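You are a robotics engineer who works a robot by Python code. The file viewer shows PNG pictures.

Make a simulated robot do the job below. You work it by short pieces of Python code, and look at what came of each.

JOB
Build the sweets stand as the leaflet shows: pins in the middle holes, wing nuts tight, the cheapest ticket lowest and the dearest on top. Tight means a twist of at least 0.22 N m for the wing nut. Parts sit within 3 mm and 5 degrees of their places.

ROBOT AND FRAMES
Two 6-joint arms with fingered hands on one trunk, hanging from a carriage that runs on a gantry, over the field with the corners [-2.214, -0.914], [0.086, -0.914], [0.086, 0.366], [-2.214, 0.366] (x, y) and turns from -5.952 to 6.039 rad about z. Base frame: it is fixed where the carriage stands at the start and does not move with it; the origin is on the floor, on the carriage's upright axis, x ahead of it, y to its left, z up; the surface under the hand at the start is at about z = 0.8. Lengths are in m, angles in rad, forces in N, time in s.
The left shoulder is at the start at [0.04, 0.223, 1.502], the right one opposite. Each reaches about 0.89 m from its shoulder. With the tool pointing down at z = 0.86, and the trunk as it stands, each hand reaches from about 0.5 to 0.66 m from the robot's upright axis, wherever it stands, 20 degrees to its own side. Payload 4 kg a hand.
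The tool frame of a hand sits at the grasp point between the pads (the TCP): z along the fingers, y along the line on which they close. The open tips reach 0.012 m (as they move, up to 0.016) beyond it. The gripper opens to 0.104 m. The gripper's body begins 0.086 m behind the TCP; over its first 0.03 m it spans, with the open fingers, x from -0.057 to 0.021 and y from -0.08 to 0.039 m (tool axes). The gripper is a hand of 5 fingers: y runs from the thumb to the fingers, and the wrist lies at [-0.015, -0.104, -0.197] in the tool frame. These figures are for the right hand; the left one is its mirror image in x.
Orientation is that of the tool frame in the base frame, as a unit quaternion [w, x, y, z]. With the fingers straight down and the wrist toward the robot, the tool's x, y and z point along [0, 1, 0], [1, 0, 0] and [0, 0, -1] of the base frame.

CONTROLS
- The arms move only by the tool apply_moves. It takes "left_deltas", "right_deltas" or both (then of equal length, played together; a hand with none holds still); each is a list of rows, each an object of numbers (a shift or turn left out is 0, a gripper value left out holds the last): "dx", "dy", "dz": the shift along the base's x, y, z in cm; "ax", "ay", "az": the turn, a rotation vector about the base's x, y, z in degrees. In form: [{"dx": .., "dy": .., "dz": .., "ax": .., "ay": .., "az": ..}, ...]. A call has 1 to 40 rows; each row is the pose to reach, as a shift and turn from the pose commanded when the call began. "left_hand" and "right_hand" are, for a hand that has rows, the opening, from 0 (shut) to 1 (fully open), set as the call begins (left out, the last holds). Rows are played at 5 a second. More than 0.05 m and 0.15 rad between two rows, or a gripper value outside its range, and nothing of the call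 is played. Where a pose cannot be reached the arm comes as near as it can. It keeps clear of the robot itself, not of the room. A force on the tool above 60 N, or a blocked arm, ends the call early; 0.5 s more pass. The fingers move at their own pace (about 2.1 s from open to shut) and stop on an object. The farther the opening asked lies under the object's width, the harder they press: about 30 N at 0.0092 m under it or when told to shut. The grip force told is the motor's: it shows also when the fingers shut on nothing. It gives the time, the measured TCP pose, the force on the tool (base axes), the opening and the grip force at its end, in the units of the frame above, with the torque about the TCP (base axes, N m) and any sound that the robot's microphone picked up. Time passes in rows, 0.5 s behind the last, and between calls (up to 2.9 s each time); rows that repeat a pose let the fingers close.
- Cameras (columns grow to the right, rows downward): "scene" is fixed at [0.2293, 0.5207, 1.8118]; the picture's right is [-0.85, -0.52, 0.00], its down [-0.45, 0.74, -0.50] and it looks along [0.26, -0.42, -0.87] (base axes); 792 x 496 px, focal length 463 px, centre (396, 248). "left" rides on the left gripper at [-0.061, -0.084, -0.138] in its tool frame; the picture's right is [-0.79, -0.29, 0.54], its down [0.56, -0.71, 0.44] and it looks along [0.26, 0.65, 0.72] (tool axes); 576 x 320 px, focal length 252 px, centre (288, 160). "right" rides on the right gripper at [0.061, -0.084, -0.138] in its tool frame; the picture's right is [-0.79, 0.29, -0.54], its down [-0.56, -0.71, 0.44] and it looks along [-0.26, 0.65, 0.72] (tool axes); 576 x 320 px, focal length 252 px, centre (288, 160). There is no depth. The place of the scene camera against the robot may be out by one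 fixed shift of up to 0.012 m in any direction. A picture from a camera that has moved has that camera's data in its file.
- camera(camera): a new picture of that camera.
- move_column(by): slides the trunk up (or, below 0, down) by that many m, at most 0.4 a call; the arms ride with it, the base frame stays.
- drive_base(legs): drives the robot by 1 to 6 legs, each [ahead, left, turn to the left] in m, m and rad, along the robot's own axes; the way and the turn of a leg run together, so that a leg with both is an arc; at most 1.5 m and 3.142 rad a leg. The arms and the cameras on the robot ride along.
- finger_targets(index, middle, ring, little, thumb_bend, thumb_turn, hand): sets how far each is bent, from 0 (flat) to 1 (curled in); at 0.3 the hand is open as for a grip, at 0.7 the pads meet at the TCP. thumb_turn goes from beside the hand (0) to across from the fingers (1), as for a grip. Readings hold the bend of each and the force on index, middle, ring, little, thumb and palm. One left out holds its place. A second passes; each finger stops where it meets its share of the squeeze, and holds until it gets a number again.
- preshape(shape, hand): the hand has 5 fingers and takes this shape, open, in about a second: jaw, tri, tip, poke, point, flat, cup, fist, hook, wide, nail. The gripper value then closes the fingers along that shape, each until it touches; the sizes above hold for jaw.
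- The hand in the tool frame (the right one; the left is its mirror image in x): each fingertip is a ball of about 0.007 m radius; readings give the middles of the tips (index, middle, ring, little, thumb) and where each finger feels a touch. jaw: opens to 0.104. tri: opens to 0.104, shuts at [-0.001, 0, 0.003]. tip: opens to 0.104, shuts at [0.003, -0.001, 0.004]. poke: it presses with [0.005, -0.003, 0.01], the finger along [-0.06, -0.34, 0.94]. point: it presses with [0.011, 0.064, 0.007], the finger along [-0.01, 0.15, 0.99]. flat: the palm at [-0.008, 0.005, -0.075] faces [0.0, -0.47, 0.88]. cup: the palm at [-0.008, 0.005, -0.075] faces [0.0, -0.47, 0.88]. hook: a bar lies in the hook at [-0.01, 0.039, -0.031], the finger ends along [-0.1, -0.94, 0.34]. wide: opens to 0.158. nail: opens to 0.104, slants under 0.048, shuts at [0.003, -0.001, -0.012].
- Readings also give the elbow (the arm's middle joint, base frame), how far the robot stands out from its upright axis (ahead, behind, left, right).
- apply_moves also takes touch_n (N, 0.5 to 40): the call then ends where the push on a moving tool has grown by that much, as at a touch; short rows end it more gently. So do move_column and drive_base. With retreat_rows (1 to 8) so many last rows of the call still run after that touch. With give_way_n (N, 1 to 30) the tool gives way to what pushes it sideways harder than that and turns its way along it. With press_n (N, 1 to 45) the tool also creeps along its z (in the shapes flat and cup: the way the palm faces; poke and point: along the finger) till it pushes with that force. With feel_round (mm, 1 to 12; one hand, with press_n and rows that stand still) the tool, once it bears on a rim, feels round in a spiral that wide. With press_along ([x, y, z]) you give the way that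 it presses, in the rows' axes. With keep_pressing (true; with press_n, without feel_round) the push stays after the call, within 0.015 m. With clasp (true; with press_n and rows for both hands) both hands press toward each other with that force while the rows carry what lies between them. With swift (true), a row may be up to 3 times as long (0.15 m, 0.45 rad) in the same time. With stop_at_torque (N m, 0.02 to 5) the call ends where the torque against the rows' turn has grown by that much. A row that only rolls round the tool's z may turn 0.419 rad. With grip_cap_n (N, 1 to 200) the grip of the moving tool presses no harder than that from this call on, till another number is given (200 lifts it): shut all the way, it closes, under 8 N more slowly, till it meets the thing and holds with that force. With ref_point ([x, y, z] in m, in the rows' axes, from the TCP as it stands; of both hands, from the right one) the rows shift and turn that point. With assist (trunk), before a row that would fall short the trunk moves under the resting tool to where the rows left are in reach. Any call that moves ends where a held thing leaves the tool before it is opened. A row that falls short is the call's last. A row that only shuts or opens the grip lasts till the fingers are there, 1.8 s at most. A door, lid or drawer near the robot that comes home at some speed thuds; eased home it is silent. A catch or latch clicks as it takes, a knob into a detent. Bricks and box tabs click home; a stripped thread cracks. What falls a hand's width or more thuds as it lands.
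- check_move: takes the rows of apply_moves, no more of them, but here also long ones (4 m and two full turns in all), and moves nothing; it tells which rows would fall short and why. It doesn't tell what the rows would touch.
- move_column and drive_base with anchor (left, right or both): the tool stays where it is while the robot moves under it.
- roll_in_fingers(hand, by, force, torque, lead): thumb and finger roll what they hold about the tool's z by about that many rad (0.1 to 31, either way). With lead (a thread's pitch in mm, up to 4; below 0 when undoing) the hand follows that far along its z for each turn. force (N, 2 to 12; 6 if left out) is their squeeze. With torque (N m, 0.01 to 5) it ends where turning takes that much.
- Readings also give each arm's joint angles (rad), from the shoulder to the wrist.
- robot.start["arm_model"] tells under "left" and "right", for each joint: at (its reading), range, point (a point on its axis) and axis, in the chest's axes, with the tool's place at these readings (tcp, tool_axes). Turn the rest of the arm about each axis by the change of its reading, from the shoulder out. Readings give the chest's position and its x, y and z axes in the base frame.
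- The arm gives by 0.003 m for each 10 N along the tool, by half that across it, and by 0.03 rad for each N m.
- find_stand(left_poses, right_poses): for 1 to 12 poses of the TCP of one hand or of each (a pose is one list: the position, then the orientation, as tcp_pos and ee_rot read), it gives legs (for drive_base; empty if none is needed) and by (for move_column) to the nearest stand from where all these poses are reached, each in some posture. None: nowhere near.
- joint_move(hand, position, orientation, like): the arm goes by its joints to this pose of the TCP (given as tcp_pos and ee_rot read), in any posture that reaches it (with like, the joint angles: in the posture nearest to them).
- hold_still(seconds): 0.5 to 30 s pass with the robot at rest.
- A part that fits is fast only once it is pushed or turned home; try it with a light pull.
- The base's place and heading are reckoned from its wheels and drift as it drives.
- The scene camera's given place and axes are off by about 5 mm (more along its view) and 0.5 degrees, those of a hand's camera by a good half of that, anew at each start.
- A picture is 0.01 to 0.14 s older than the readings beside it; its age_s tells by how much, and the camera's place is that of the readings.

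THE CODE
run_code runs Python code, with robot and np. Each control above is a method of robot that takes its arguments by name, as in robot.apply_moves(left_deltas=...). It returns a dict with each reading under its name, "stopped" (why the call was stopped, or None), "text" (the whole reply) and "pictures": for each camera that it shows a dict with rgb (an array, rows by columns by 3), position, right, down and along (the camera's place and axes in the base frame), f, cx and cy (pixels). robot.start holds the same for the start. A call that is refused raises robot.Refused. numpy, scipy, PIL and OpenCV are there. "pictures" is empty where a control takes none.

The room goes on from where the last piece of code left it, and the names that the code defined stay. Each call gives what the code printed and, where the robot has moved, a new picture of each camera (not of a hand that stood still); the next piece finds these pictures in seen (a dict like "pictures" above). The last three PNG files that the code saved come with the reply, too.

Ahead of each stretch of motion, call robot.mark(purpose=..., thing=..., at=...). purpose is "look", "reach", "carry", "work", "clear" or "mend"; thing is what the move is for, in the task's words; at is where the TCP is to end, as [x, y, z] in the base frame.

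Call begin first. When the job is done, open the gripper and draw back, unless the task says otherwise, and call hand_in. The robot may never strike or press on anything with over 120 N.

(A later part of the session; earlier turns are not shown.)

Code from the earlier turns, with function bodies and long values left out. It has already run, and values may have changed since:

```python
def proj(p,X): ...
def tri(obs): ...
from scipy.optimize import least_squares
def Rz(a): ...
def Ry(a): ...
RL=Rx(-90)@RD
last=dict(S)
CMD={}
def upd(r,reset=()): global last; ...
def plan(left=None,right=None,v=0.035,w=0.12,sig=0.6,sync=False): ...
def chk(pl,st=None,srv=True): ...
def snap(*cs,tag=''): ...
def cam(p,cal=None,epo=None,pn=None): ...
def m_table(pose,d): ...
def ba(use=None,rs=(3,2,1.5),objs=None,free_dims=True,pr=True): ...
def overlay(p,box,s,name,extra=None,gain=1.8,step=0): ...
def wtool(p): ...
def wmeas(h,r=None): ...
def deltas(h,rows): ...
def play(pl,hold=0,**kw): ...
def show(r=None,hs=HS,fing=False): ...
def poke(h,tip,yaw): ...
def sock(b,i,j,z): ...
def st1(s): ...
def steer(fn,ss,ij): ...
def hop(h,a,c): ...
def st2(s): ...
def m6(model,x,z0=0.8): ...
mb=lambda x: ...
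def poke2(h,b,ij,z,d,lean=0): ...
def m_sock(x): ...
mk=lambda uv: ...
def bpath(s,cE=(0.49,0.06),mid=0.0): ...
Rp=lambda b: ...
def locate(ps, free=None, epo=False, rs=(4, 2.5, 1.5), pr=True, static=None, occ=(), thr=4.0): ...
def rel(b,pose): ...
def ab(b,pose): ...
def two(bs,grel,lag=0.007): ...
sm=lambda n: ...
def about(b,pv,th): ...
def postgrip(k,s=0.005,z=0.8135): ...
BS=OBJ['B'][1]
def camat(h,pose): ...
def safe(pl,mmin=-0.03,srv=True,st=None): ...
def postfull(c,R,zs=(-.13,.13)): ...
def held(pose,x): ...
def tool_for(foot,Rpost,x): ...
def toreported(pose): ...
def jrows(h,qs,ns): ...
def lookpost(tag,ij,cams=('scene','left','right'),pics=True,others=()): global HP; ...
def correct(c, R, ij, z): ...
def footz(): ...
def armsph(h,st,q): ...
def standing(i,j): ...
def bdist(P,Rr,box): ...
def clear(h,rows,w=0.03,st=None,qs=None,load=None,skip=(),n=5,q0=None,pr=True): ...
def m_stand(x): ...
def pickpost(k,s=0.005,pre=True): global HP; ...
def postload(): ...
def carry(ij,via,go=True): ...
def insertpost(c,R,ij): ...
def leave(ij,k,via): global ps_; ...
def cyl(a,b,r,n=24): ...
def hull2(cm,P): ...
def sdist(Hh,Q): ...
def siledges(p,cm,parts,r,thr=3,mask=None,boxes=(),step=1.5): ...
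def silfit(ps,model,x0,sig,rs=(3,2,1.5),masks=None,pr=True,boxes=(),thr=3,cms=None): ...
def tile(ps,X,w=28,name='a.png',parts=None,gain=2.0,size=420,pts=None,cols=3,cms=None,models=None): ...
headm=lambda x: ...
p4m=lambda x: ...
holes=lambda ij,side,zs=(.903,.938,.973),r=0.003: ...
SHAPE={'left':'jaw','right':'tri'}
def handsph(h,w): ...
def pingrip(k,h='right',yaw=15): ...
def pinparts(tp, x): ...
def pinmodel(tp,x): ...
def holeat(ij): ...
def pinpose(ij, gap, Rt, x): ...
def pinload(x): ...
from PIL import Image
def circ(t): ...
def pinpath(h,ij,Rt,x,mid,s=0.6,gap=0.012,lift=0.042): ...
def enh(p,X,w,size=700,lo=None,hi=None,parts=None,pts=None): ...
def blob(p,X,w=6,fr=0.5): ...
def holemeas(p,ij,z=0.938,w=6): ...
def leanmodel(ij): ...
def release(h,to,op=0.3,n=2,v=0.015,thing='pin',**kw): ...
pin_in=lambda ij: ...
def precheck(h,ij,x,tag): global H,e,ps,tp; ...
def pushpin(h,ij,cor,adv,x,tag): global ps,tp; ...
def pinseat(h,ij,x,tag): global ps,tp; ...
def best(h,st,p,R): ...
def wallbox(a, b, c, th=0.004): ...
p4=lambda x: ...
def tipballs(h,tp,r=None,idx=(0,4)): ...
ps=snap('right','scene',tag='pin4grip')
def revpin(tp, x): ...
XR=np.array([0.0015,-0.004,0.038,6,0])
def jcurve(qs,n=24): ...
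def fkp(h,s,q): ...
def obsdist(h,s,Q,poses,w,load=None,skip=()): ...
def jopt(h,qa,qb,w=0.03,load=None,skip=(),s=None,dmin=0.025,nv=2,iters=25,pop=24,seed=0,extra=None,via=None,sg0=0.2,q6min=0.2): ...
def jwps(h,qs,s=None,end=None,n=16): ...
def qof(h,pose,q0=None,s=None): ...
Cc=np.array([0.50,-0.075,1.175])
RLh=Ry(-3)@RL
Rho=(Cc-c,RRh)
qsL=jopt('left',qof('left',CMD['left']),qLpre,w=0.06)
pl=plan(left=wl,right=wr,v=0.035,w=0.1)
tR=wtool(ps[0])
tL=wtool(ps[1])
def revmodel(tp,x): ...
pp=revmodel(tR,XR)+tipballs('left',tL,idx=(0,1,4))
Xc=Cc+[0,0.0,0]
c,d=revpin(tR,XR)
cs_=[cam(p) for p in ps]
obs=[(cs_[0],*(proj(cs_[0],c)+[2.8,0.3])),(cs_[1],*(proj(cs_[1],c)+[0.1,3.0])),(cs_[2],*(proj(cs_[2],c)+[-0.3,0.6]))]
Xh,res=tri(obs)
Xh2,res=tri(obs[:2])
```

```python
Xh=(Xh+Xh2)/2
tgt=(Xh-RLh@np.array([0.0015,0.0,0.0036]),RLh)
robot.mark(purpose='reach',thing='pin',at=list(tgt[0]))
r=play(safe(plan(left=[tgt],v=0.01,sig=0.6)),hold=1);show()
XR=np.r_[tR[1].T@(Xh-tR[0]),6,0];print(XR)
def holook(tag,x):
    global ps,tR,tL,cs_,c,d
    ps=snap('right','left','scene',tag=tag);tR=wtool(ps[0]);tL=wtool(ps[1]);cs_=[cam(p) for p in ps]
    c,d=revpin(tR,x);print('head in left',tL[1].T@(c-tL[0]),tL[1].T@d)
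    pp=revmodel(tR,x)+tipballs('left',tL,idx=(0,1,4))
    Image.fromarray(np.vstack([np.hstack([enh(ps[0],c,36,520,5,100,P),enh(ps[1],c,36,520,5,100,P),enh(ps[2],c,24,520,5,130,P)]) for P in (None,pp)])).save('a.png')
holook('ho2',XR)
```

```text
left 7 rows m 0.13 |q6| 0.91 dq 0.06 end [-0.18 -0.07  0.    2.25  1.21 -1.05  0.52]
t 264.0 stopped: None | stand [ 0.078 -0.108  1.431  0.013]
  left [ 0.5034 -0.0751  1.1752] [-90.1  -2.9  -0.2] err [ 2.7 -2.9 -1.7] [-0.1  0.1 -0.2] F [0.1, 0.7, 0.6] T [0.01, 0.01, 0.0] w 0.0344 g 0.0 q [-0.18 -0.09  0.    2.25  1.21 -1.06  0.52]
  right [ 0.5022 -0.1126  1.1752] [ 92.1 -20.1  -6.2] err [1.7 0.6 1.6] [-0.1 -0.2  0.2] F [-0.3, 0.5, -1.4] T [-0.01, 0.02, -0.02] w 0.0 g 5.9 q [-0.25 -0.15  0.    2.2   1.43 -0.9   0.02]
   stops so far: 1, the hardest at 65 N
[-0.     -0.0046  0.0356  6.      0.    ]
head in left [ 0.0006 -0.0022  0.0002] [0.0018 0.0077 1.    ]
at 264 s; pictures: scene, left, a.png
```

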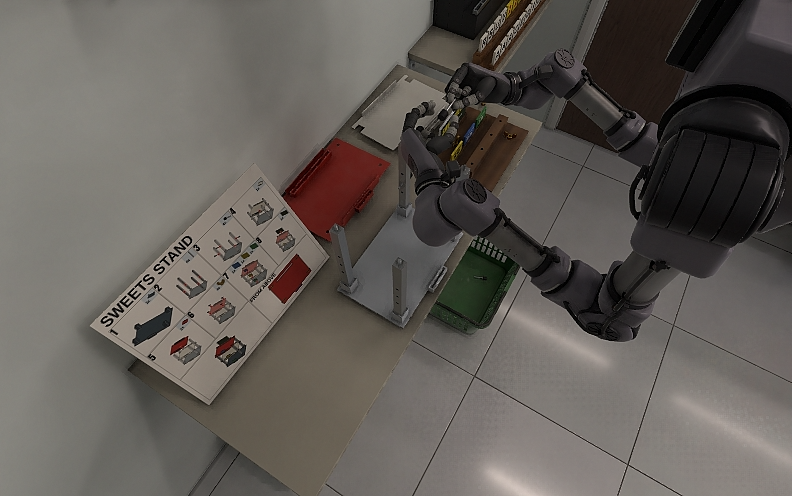

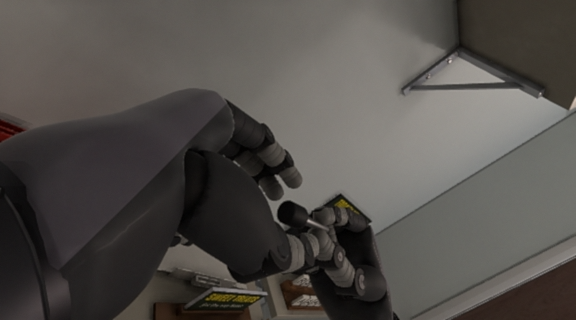

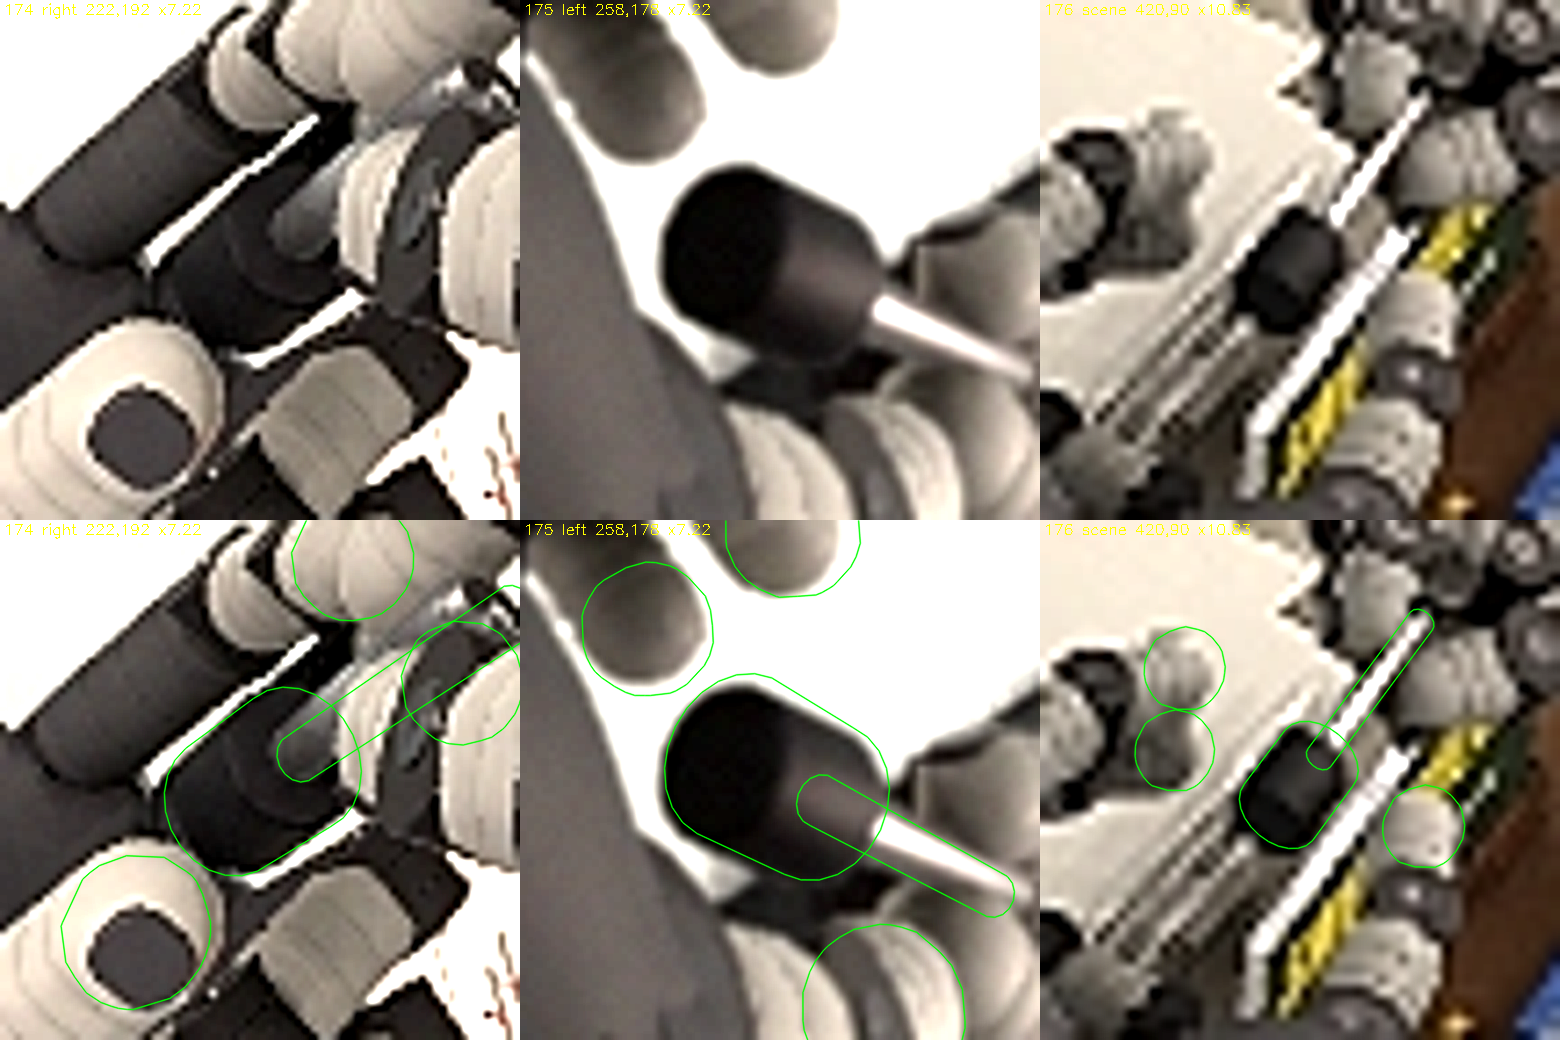

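```python
c0=CMD['left'];dd=RLh@np.array([-0.0008,-0.0023,-0.0037])
r=play({'left':[(c0[0]+dd*s,RLh) for s in (0.4,0.85,1,1,1,1,1,1)]},left_hand=0.0,grip_cap_n=8);show(fing=True)
print(circ(last['left_fingertips']))
holook('ho3',XR)
```

```text
t 266.1 stopped: None | stand [ 0.078 -0.108  1.431  0.013]
  left [ 0.5001 -0.071   1.1767] [-90.1  -2.9  -0.3] err [ 1.8 -2.5 -0.9] [-0.1  0.1 -0.3] F [-0.1, -0.2, 0.3] T [-0.01, -0.05, 0.01] w 0.0092 g 7.3 q [-0.19 -0.07  0.    2.26  1.22 -1.05  0.52]
    ff [3.6, 3.3, 0.0, 0.0, 6.7, 0.1] tips [[-0.0062, 0.0083, 0.0044], [0.0102, 0.0086, 0.0039], [0.026, -0.0076, -0.0612], [0.0425, -0.0094, -0.0671], [0.0003, -0.014, 0.0018]]
  right [ 0.5022 -0.1125  1.1752] [ 92.1 -20.1  -6.2] err [1.7 0.7 1.6] [-0.1 -0.2  0.2] F [-0.1, 1.1, 0.6] T [0.02, 0.01, 0.0] w 0.0 g 5.8 q [-0.25 -0.15  0.    2.2   1.43 -0.9   0.02]
    ff [6.3, 0.0, 0.1, 0.1, 6.5, 0.0] tips [[0.0061, 0.0052, 0.0039], [-0.0108, -0.0036, -0.0588], [-0.027, -0.0048, -0.0657], [-0.0433, -0.0075, -0.0712], [0.0003, -0.0085, 0.0027]]
   stops so far: 1, the hardest at 65 N
(array([ 2.2, -1.4]), np.float64(12.8), array([131.,  51., -98.]))
head in left [0.0024 0.0007 0.0045] [0.0014 0.0082 1.    ]
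at 266 s; pictures: scene, left, a.png
```

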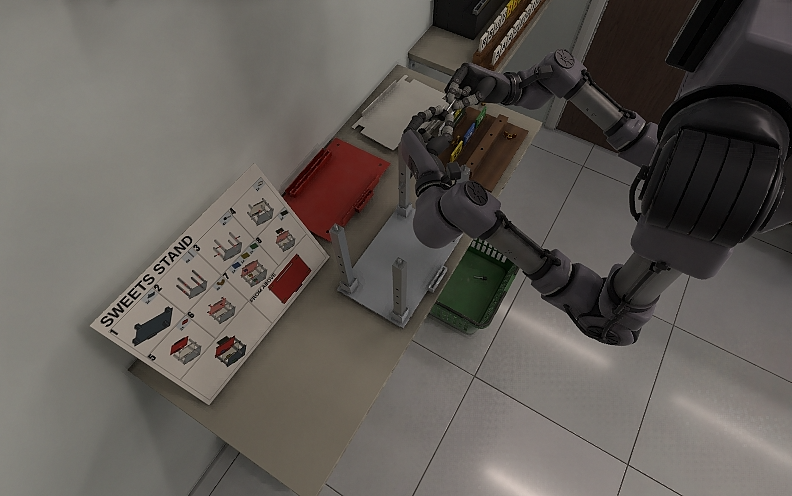

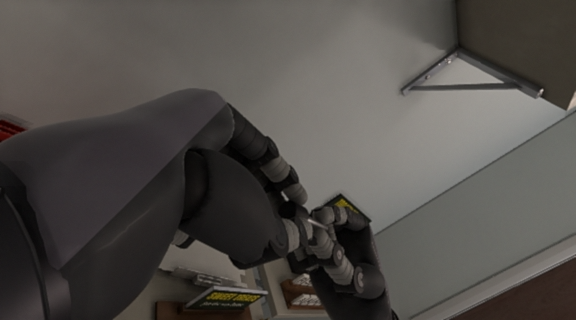

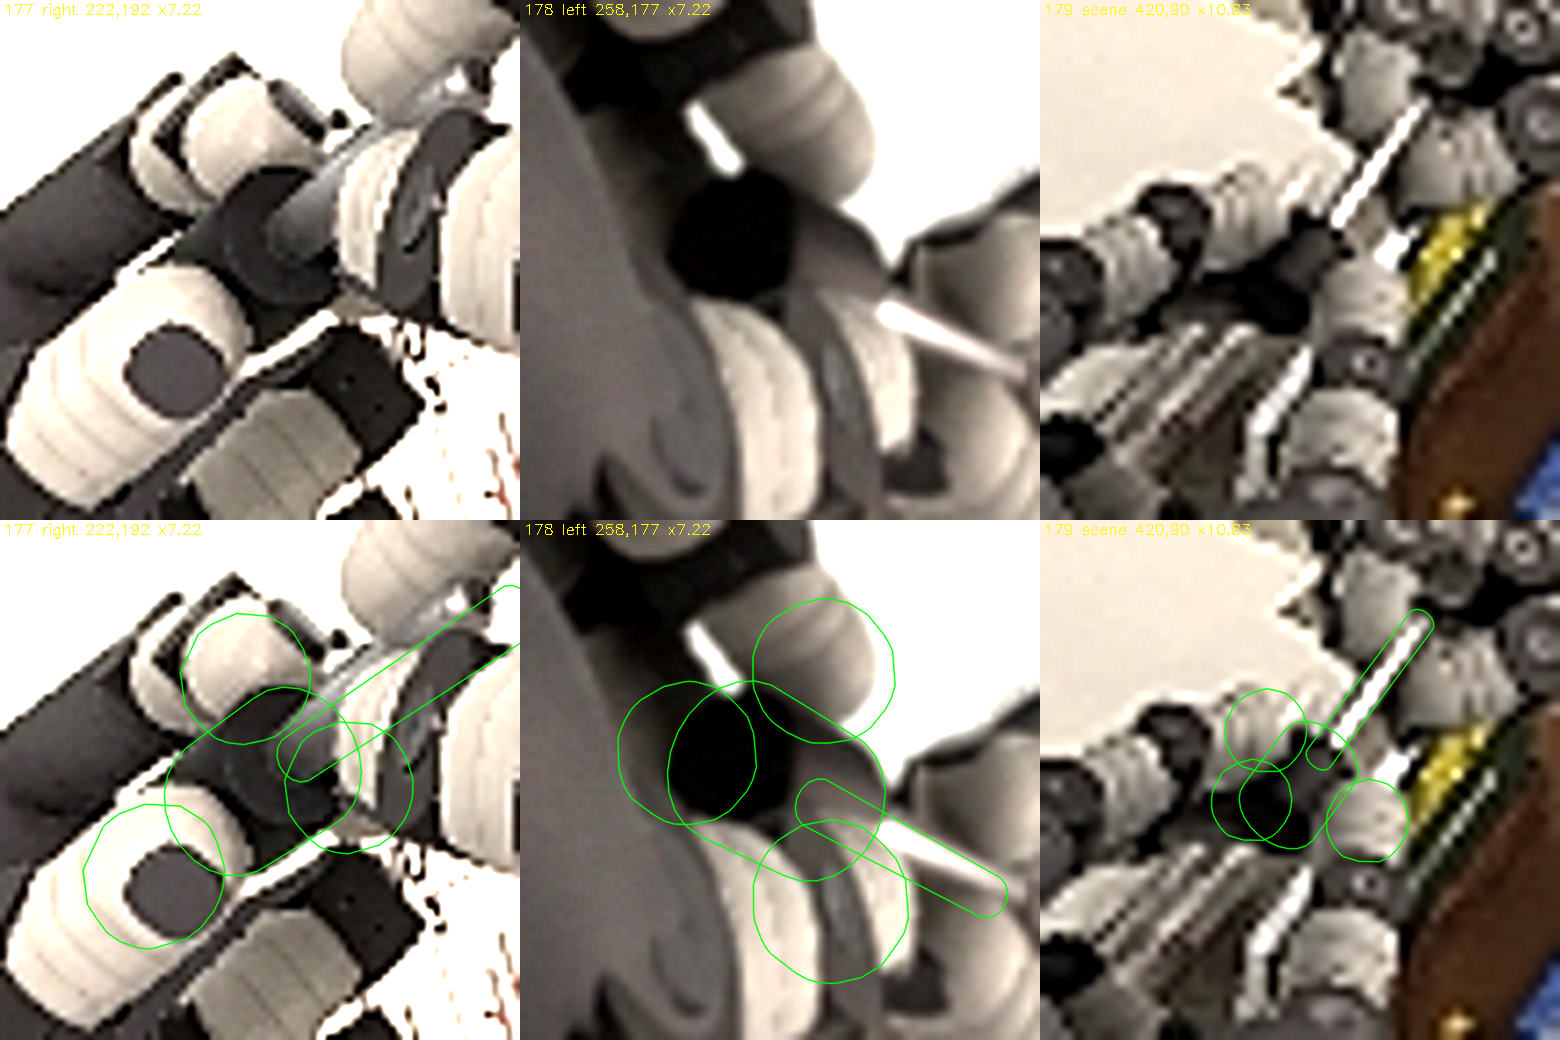

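```python
c0=CMD['right'];release('right',(c0[0]+[0,-0.04,0.002],c0[1]),0.25,n=3);show(fing=True)
ps=snap('left','right','scene',tag='ho4');tL=wtool(ps[0])
HL=np.array([0.002,-0.0003,0.004,0,0])
def fullpin(tp,x):
    c,d=pinparts(tp,x);return [cyl(c-d*0.0075,c+d*0.0075,0.0076)]+pinmodel(tp,x)
def pinview(ps,tp,x,ws=(36,30,24)):
    c,d=pinparts(tp,x);pp=fullpin(tp,x)
    Image.fromarray(np.vstack([np.hstack([enh(p,c+d*0.02,w,520,5,130,P) for p,w in zip(ps,ws)]) for P in (None,pp)])).save('a.png')
pinview(ps,tL,HL)
```

```text
right 8 rows m 0.05 |q6| 0.78 dq 0.08 end [-0.24  0.05  0.    2.2   1.58 -0.78  0.05]
t 269.2 stopped: None | stand [ 0.078 -0.108  1.431  0.013]
  left [ 0.5001 -0.0708  1.1766] [-90.1  -2.9  -0.3] err [ 1.8 -2.3 -1. ] [-0.1  0.1 -0.3] F [0.3, 1.2, -0.2] T [-0.01, 0.0, -0.03] w 0.0092 g 8.2 q [-0.19 -0.07  0.    2.26  1.22 -1.05  0.52]
    ff [3.5, 3.4, 0.1, 0.0, 6.9, 0.1] tips [[-0.0062, 0.0083, 0.0044], [0.0102, 0.0086, 0.0039], [0.0275, -0.0047, -0.0645], [0.0434, -0.008, -0.07], [-0.0002, -0.014, 0.0036]]
  right [ 0.4995 -0.1532  1.1752] [ 92.1 -20.1  -6.2] err [-1.1  0.  -0.4] [-0.1 -0.2  0.2] F [-0.4, 0.3, 0.3] T [-0.02, -0.01, 0.04] w 0.025 g 0.1 q [-0.25  0.06  0.    2.2   1.59 -0.78  0.04]
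    ff [0.1, 0.1, 0.0, 0.0, 0.0, 0.0] tips [[0.0069, 0.0188, 0.0044], [-0.0101, -0.0033, -0.046], [-0.0261, -0.0065, -0.0553], [-0.0424, -0.0098, -0.0626], [0.0001, -0.0215, 0.0035]]
   stops so far: 1, the hardest at 65 N
at 269 s; pictures: scene, right, a.png
```

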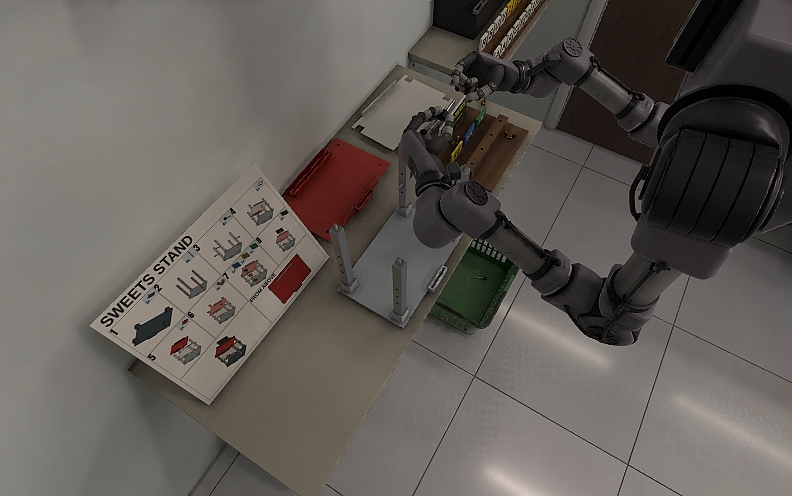

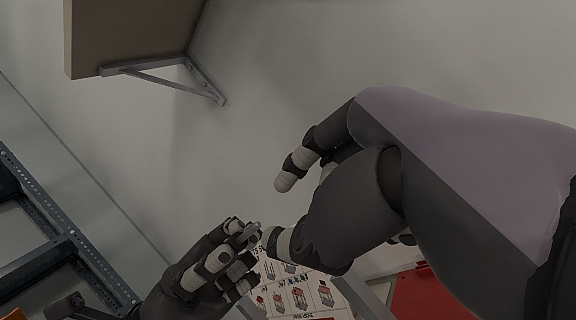

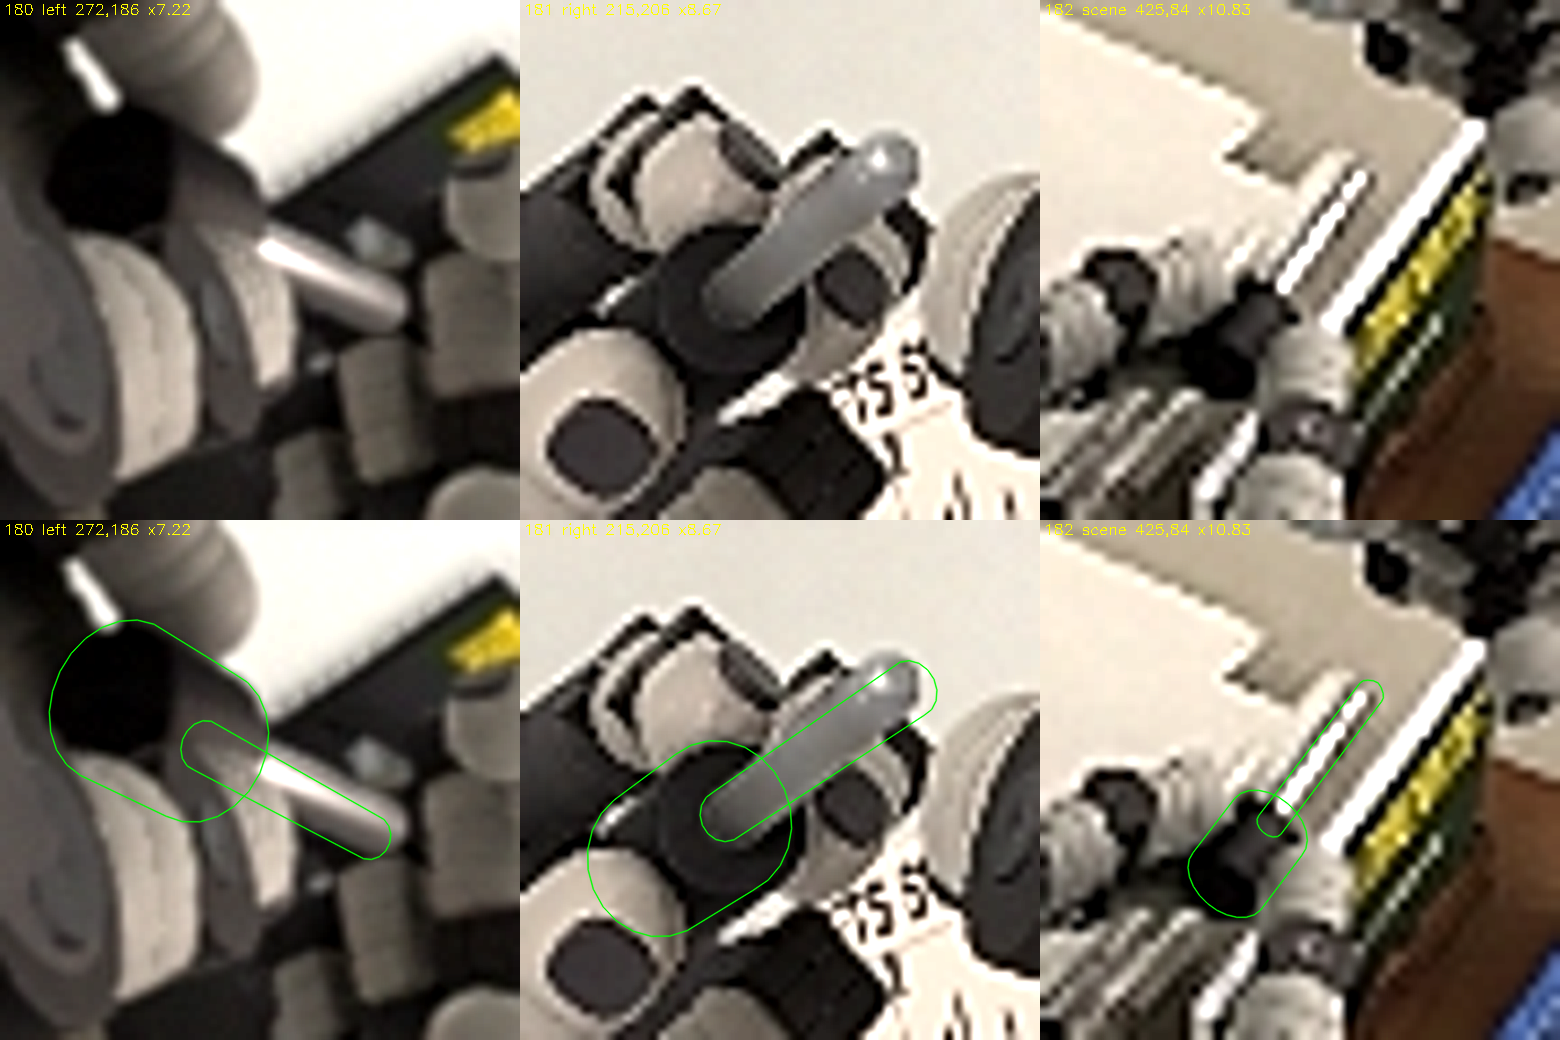

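```python
def fitpin(ps,tp,x0,pts,so=(0.2,1.3,0.6)):
    # pts: (picture index, distance from the head's middle, u, v, sigma px)
    cs_=[cam(p) for p in ps];sg=np.array([.0007,.0007,.001,6,6])
    def f(y):
        x=x0+y[:5]*sg;c,d=pinparts(tp,x);o=list(y)
        for j,s,u,v,e in pts:o+=list((proj(cs_[j],c+d*s)+y[5+2*j:7+2*j]*so[j]-[u,v])/e)
        return o
    s=least_squares(f,np.zeros(5+2*len(ps)));print(np.round(s.fun,1));return x0+s.x[:5]*sg
HL=fitpin(ps,tL,HL,[(0,.0445,325.3,228.2,.4),(0,-.0075,272+113/7.22,186+178/7.22,1.0),(1,.0445,255.4,224.5,.3),(1,.0075,237.8,240.0,.4),(2,.0445,454.3,100.6,.5),(2,.0075,447.4,111.0,.5)]);print(HL)
pinview(ps,tL,HL)
ij=(-1,1);Rl=Rz(BS[2])@Ry(15)@RL
pre=pinpose(ij,0.012,Rl,HL);back=(pre[0]+[-0.006,0.012,0.002],pre[1])
qb=qof('left',back,[0.0,0.7,0,0.9,2.3,-1.4,-0.25]);print(qb)
qsL=jopt('left',qof('left',CMD['left']),qb,w=0.01,load=pinload(HL),dmin=0.022,via=[qsL[2],qsL[1]],iters=20)
wl=jwps('left',qsL,end=back)+[(pre[0],pre[1],0.01)]
pl=plan(left=wl,v=0.035,w=0.1);chk(pl);clear('left',pl['left'],0.01,load=pinload(HL));print(np.round([r[0] for r in pl['left']],3))
```

```text
[-0.2  0.4 -0.7  0.2 -0.6 -0.1 -0.1 -0.2  0.2  0.1 -0.2  0.4  0.5 -0.5 -0.5  1.1 -0.3 -1.4  0.4  2.8 -2.3 -2.9  2.5]
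[ 0.0019 -0.      0.0033  1.2251 -3.4133]
[-0.0898  0.7474  0.      1.0515  2.3347 -1.275  -0.2457]
  jopt left cost 0.65 len 0.51 rot 0.60 slack 0.001 margin 0.15
left 19 rows; err 0.000 min margin 0.15 min|q6| 0.73 max dq 0.17 end [-0.09  0.73  0.    1.08  2.31 -1.25 -0.23]
every row is in reach
left fingertips at the last pose, as now bent (base frame): [[0.45, 0.253, 0.943], [0.446, 0.254, 0.927], [0.428, 0.324, 0.919], [0.421, 0.33, 0.904], [0.426, 0.254, 0.943]]
  clear left post-11-load2 12mm@18; post-11-hand3 24mm@11; post-1-1-hand6 31mm@4; post-1-1-load1 38mm@4; post1-1-hand21 62mm@0
[[ 0.497 -0.068  1.177]
 [ 0.483 -0.06   1.169]
 [ 0.456 -0.046  1.155]
 [ 0.429 -0.032  1.139]
 [ 0.405 -0.016  1.119]
 [ 0.385  0.002  1.097]
 [ 0.37   0.024  1.075]
 [ 0.36   0.049  1.053]
 [ 0.355  0.078  1.036]
 [ 0.355  0.11   1.022]
 [ 0.359  0.143  1.012]
 [ 0.366  0.177  1.004]
 [ 0.376  0.209  0.997]
 [ 0.39   0.239  0.986]
 [ 0.409  0.26   0.968]
 [ 0.428  0.269  0.949]
 [ 0.438  0.265  0.941]
 [ 0.44   0.261  0.94 ]
 [ 0.441  0.261  0.94 ]]
at 269 s; pictures: scene, a.png
```

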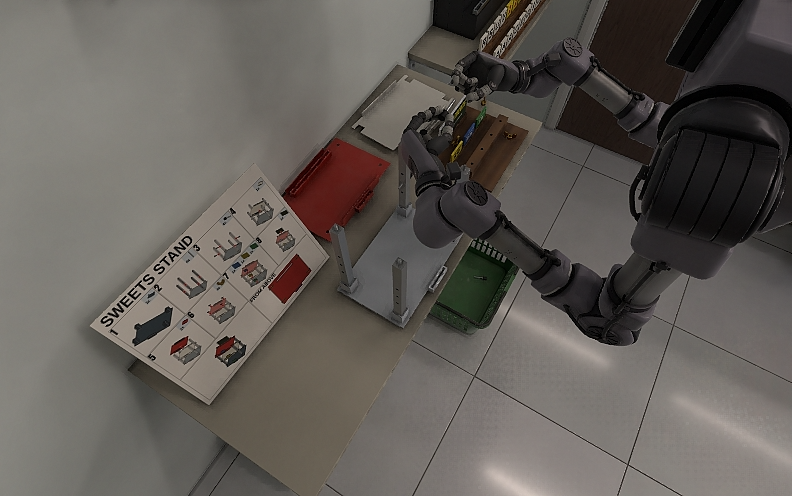

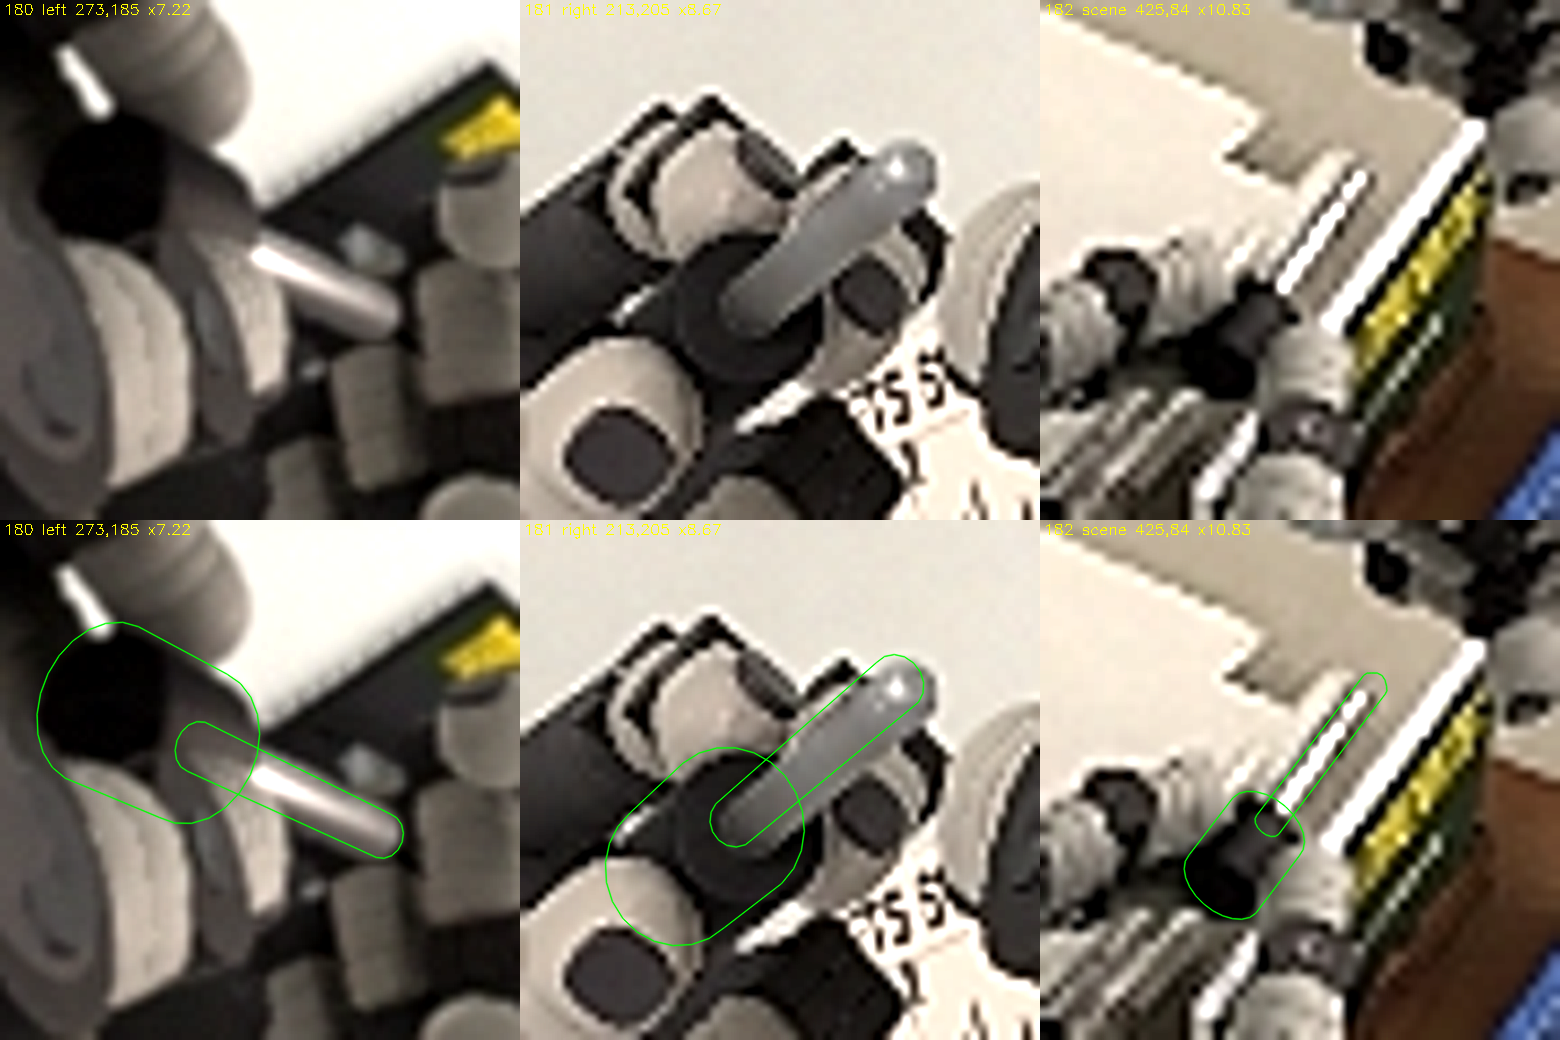

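```python
safe(pl);robot.mark(purpose='carry',thing='pin',at=list(pinpose(ij,-0.04,Rl,HL)[0]))
r=play(pl);show(hs=['left'],fing=True)
precheck('left',ij,HL,'pin4pre')
```

```text
left 19 rows m 0.15 |q6| 0.73 dq 0.17 end [-0.09  0.73  0.    1.08  2.31 -1.25 -0.23]
t 273.3 stopped: None | stand [ 0.078 -0.108  1.431  0.013]
  left [0.4431 0.2595 0.9409] [-86.2  15.    0.6] err [ 2.5 -1.2  0.9] [0.1 0.1 0.1] F [0.4, 0.1, 0.9] T [0.02, 0.02, -0.03] w 0.0091 g 8.1 q [-0.11  0.73  0.    1.1   2.32 -1.23 -0.23]
    ff [3.7, 4.0, 0.1, 0.1, 6.7, 0.0] tips [[-0.0062, 0.0083, 0.0044], [0.0102, 0.0086, 0.0039], [0.0275, -0.0047, -0.0645], [0.0434, -0.008, -0.07], [0.0006, -0.0142, 0.0022]]
   stops so far: 1, the hardest at 65 N
epo [ 0.0031  0.0008 -0.0021] l/T:16(0.33) l/SH:15(0.20) l/TR:19(0.14) l/B:41(0.17) l/S11:54(0.12) l/S1-1:72(0.09) l/S-1-1:52(0.12) l/S-11:55(0.14)
tool-cmd [ 0.0024 -0.0013  0.0011]
hole 0.938 [-0.1  0.   0.3] dia 6.2
gap 0.010734840260032191 lat [-0.0024  0.     -0.0008] dir [-0.0156 -0.9999  0.0006]
at 273 s; pictures: scene, left, a.png
```

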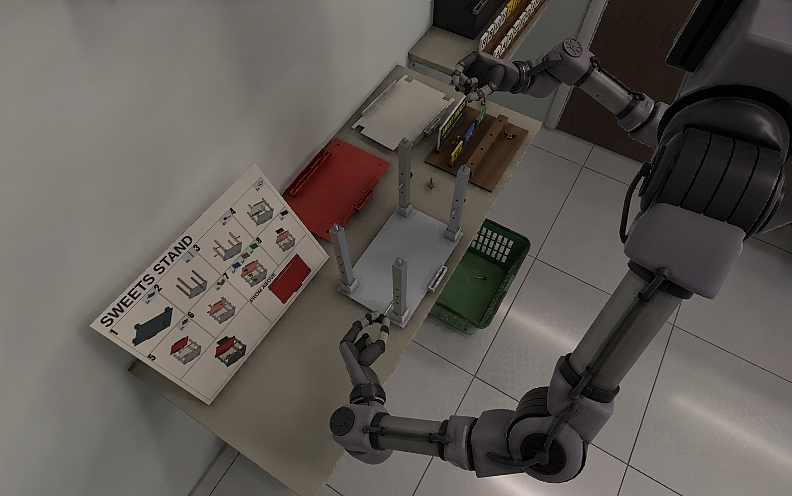

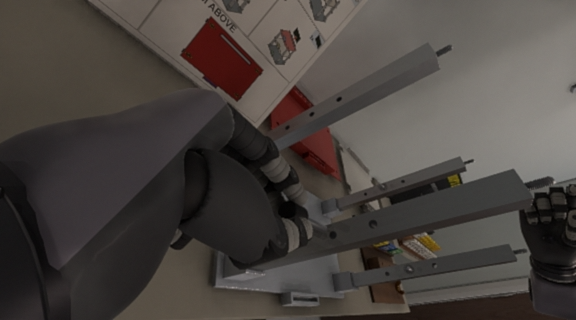

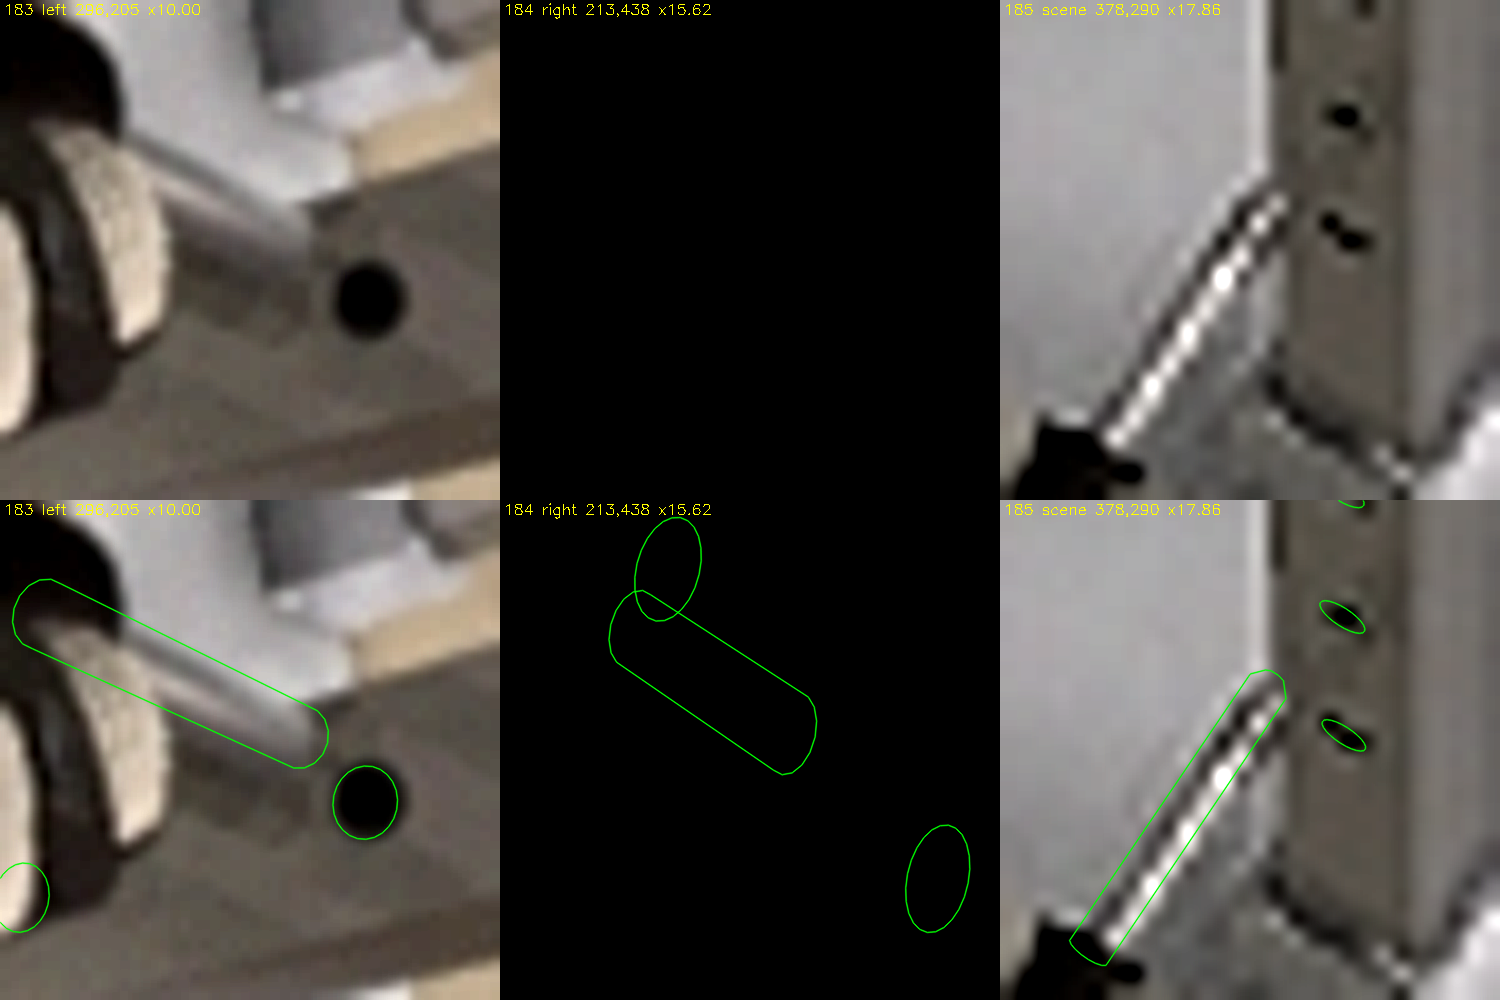

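```python
a=Rz(BS[2])@[0,-1,0.];c0=CMD['left']
robot.mark(purpose='work',thing='pin',at=list(pinpose(ij,-0.04,Rl,HL)[0]))
r=play(plan(left=[(c0[0]+a*0.008+[-0.0013,0,-0.0005],c0[1])],v=0.004,sig=0.5),touch_n=3);show(hs=['left'])
precheck('left',ij,HL,'pin4pre2')
```

```text
t 274.5 stopped: None | stand [ 0.078 -0.108  1.431  0.013]
  left [0.4408 0.2497 0.9381] [-86.1  15.2   0.7] err [ 1.6 -3.  -1.4] [0.1 0.3 0.1] F [-0.8, 0.0, 0.0] T [0.01, -0.04, 0.01] w 0.0091 g 7.7 q [-0.13  0.72  0.    1.14  2.32 -1.21 -0.22]
   stops so far: 1, the hardest at 65 N
epo [ 0.0031  0.0008 -0.0021] l/T:17(0.27) l/SH:16(0.17) l/TR:21(0.10) l/B:41(0.16) l/S11:54(0.13) l/S1-1:71(0.09) l/S-1-1:51(0.14) l/S-11:52(0.13)
tool-cmd [ 0.0026 -0.0017  0.0003]
hole 0.938 [-0.2  0.   0.6] dia 6.0
gap 0.002295602789031893 lat [-0.0015  0.      0.0008] dir [-0.0143 -0.9999 -0.0001]
at 275 s; pictures: scene, left, a.png
```

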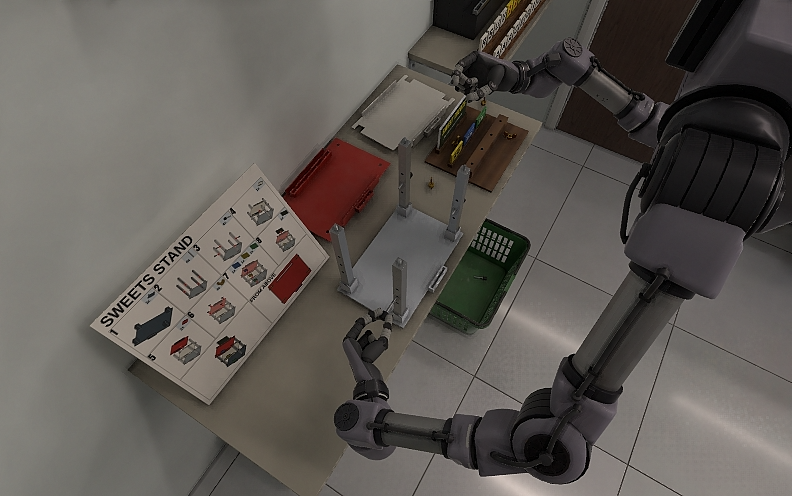

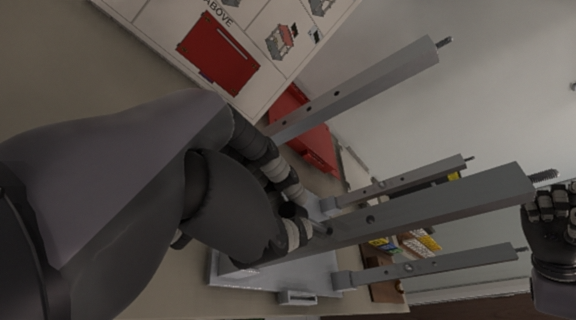

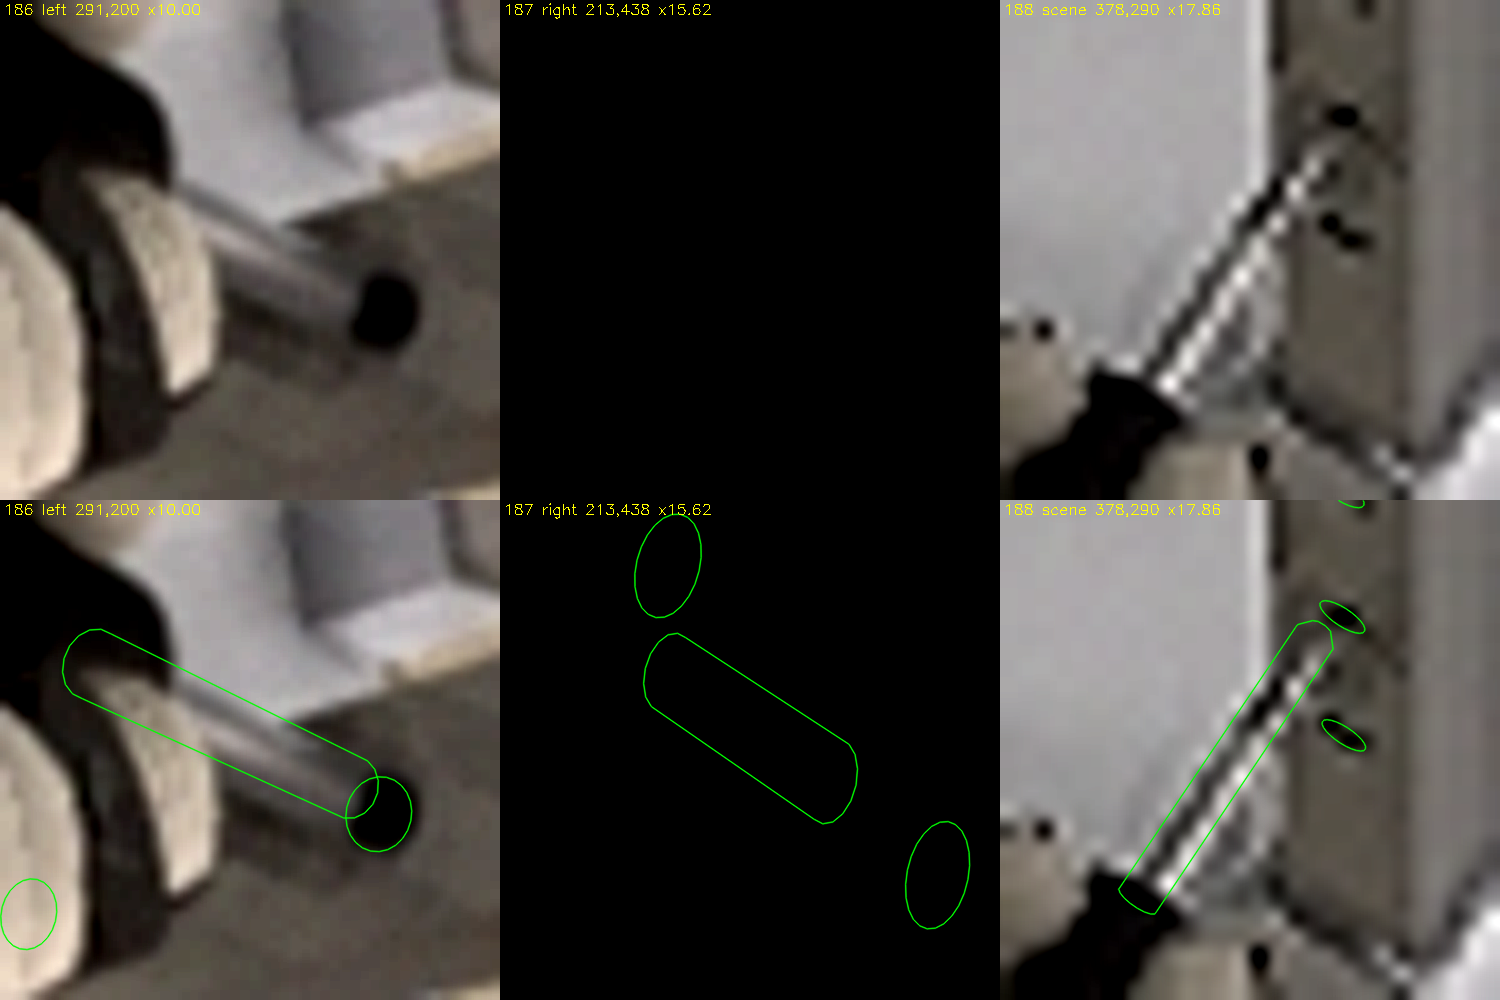

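```python
def pushpin(h,ij,cor,adv,x,tag,tn=4):
    a=Rz(BS[2])@[0,-ij[1],0.];c0=CMD[h];start=c0[0]+cor
    pl=plan(**{h:[(start+a*0.002,c0[1],0.002),(start+a*adv,c0[1])]},v=0.004,sig=0.5);safe(pl)
    robot.mark(purpose='work',thing='pin',at=list(start+a*adv))
    r=play(pl,touch_n=tn);show(hs=[h],fing=True);print('adv',(CMD[h][0]-start)@a);pinseat(h,ij,x,tag)
pushpin('left',ij,np.array([-0.0008,0,0.0004]),0.0465,HL,'pin4in')
```

```text
left 15 rows m 0.55 |q6| 1.09 dq 0.02 end [-0.19  0.68  0.    1.3   2.27 -1.09 -0.17]
t 277.7 stopped: stopped in row 14 (left hand): the force on the tool changed by as much as was asked; the commanded pose now lies on the row's line, as far along as the tool got | stand [ 0.078 -0.108  1.431  0.013]
  left [0.4394 0.2095 0.9391] [-86.2  15.    0.6] err [0. 0. 0.] [0. 0. 0.] F [-0.6, -0.2, 0.5] T [-0.01, -0.03, -0.03] w 0.0089 g 7.7 q [-0.2   0.69  0.    1.3   2.28 -1.1  -0.18]
    ff [3.9, 4.2, 0.0, 0.0, 7.0, 0.0] tips [[-0.0062, 0.0083, 0.0044], [0.0102, 0.0086, 0.0039], [0.0275, -0.0047, -0.0645], [0.0434, -0.008, -0.07], [0.0005, -0.0144, 0.0029]]
   stops so far: 1, the hardest at 65 N | stopped in row 14 (left hand): the force on the tool changed by as much as was asked; the commanded pose now lies on the row's line, as far along as the tool got
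adv 0.04317416182808507
lean [ 0.0486  0.0219 -0.0001 -0.0001] +- [0.1536 0.0972 0.0003 0.0004]
epo [ 0.0031  0.0008 -0.0021] l/lean:46(0.17) l/T:17(0.19) l/SH:15(0.15) l/TR:23(0.11) l/B:21(0.20) l/S11:50(0.12) l/S1-1:24(0.09) l/S-1-1:52(0.16) s/lean:39(0.23)
tool [0.44   0.2118 0.9405] gap head-post 2.9 mm
at 278 s; pictures: scene, left, a.png
```

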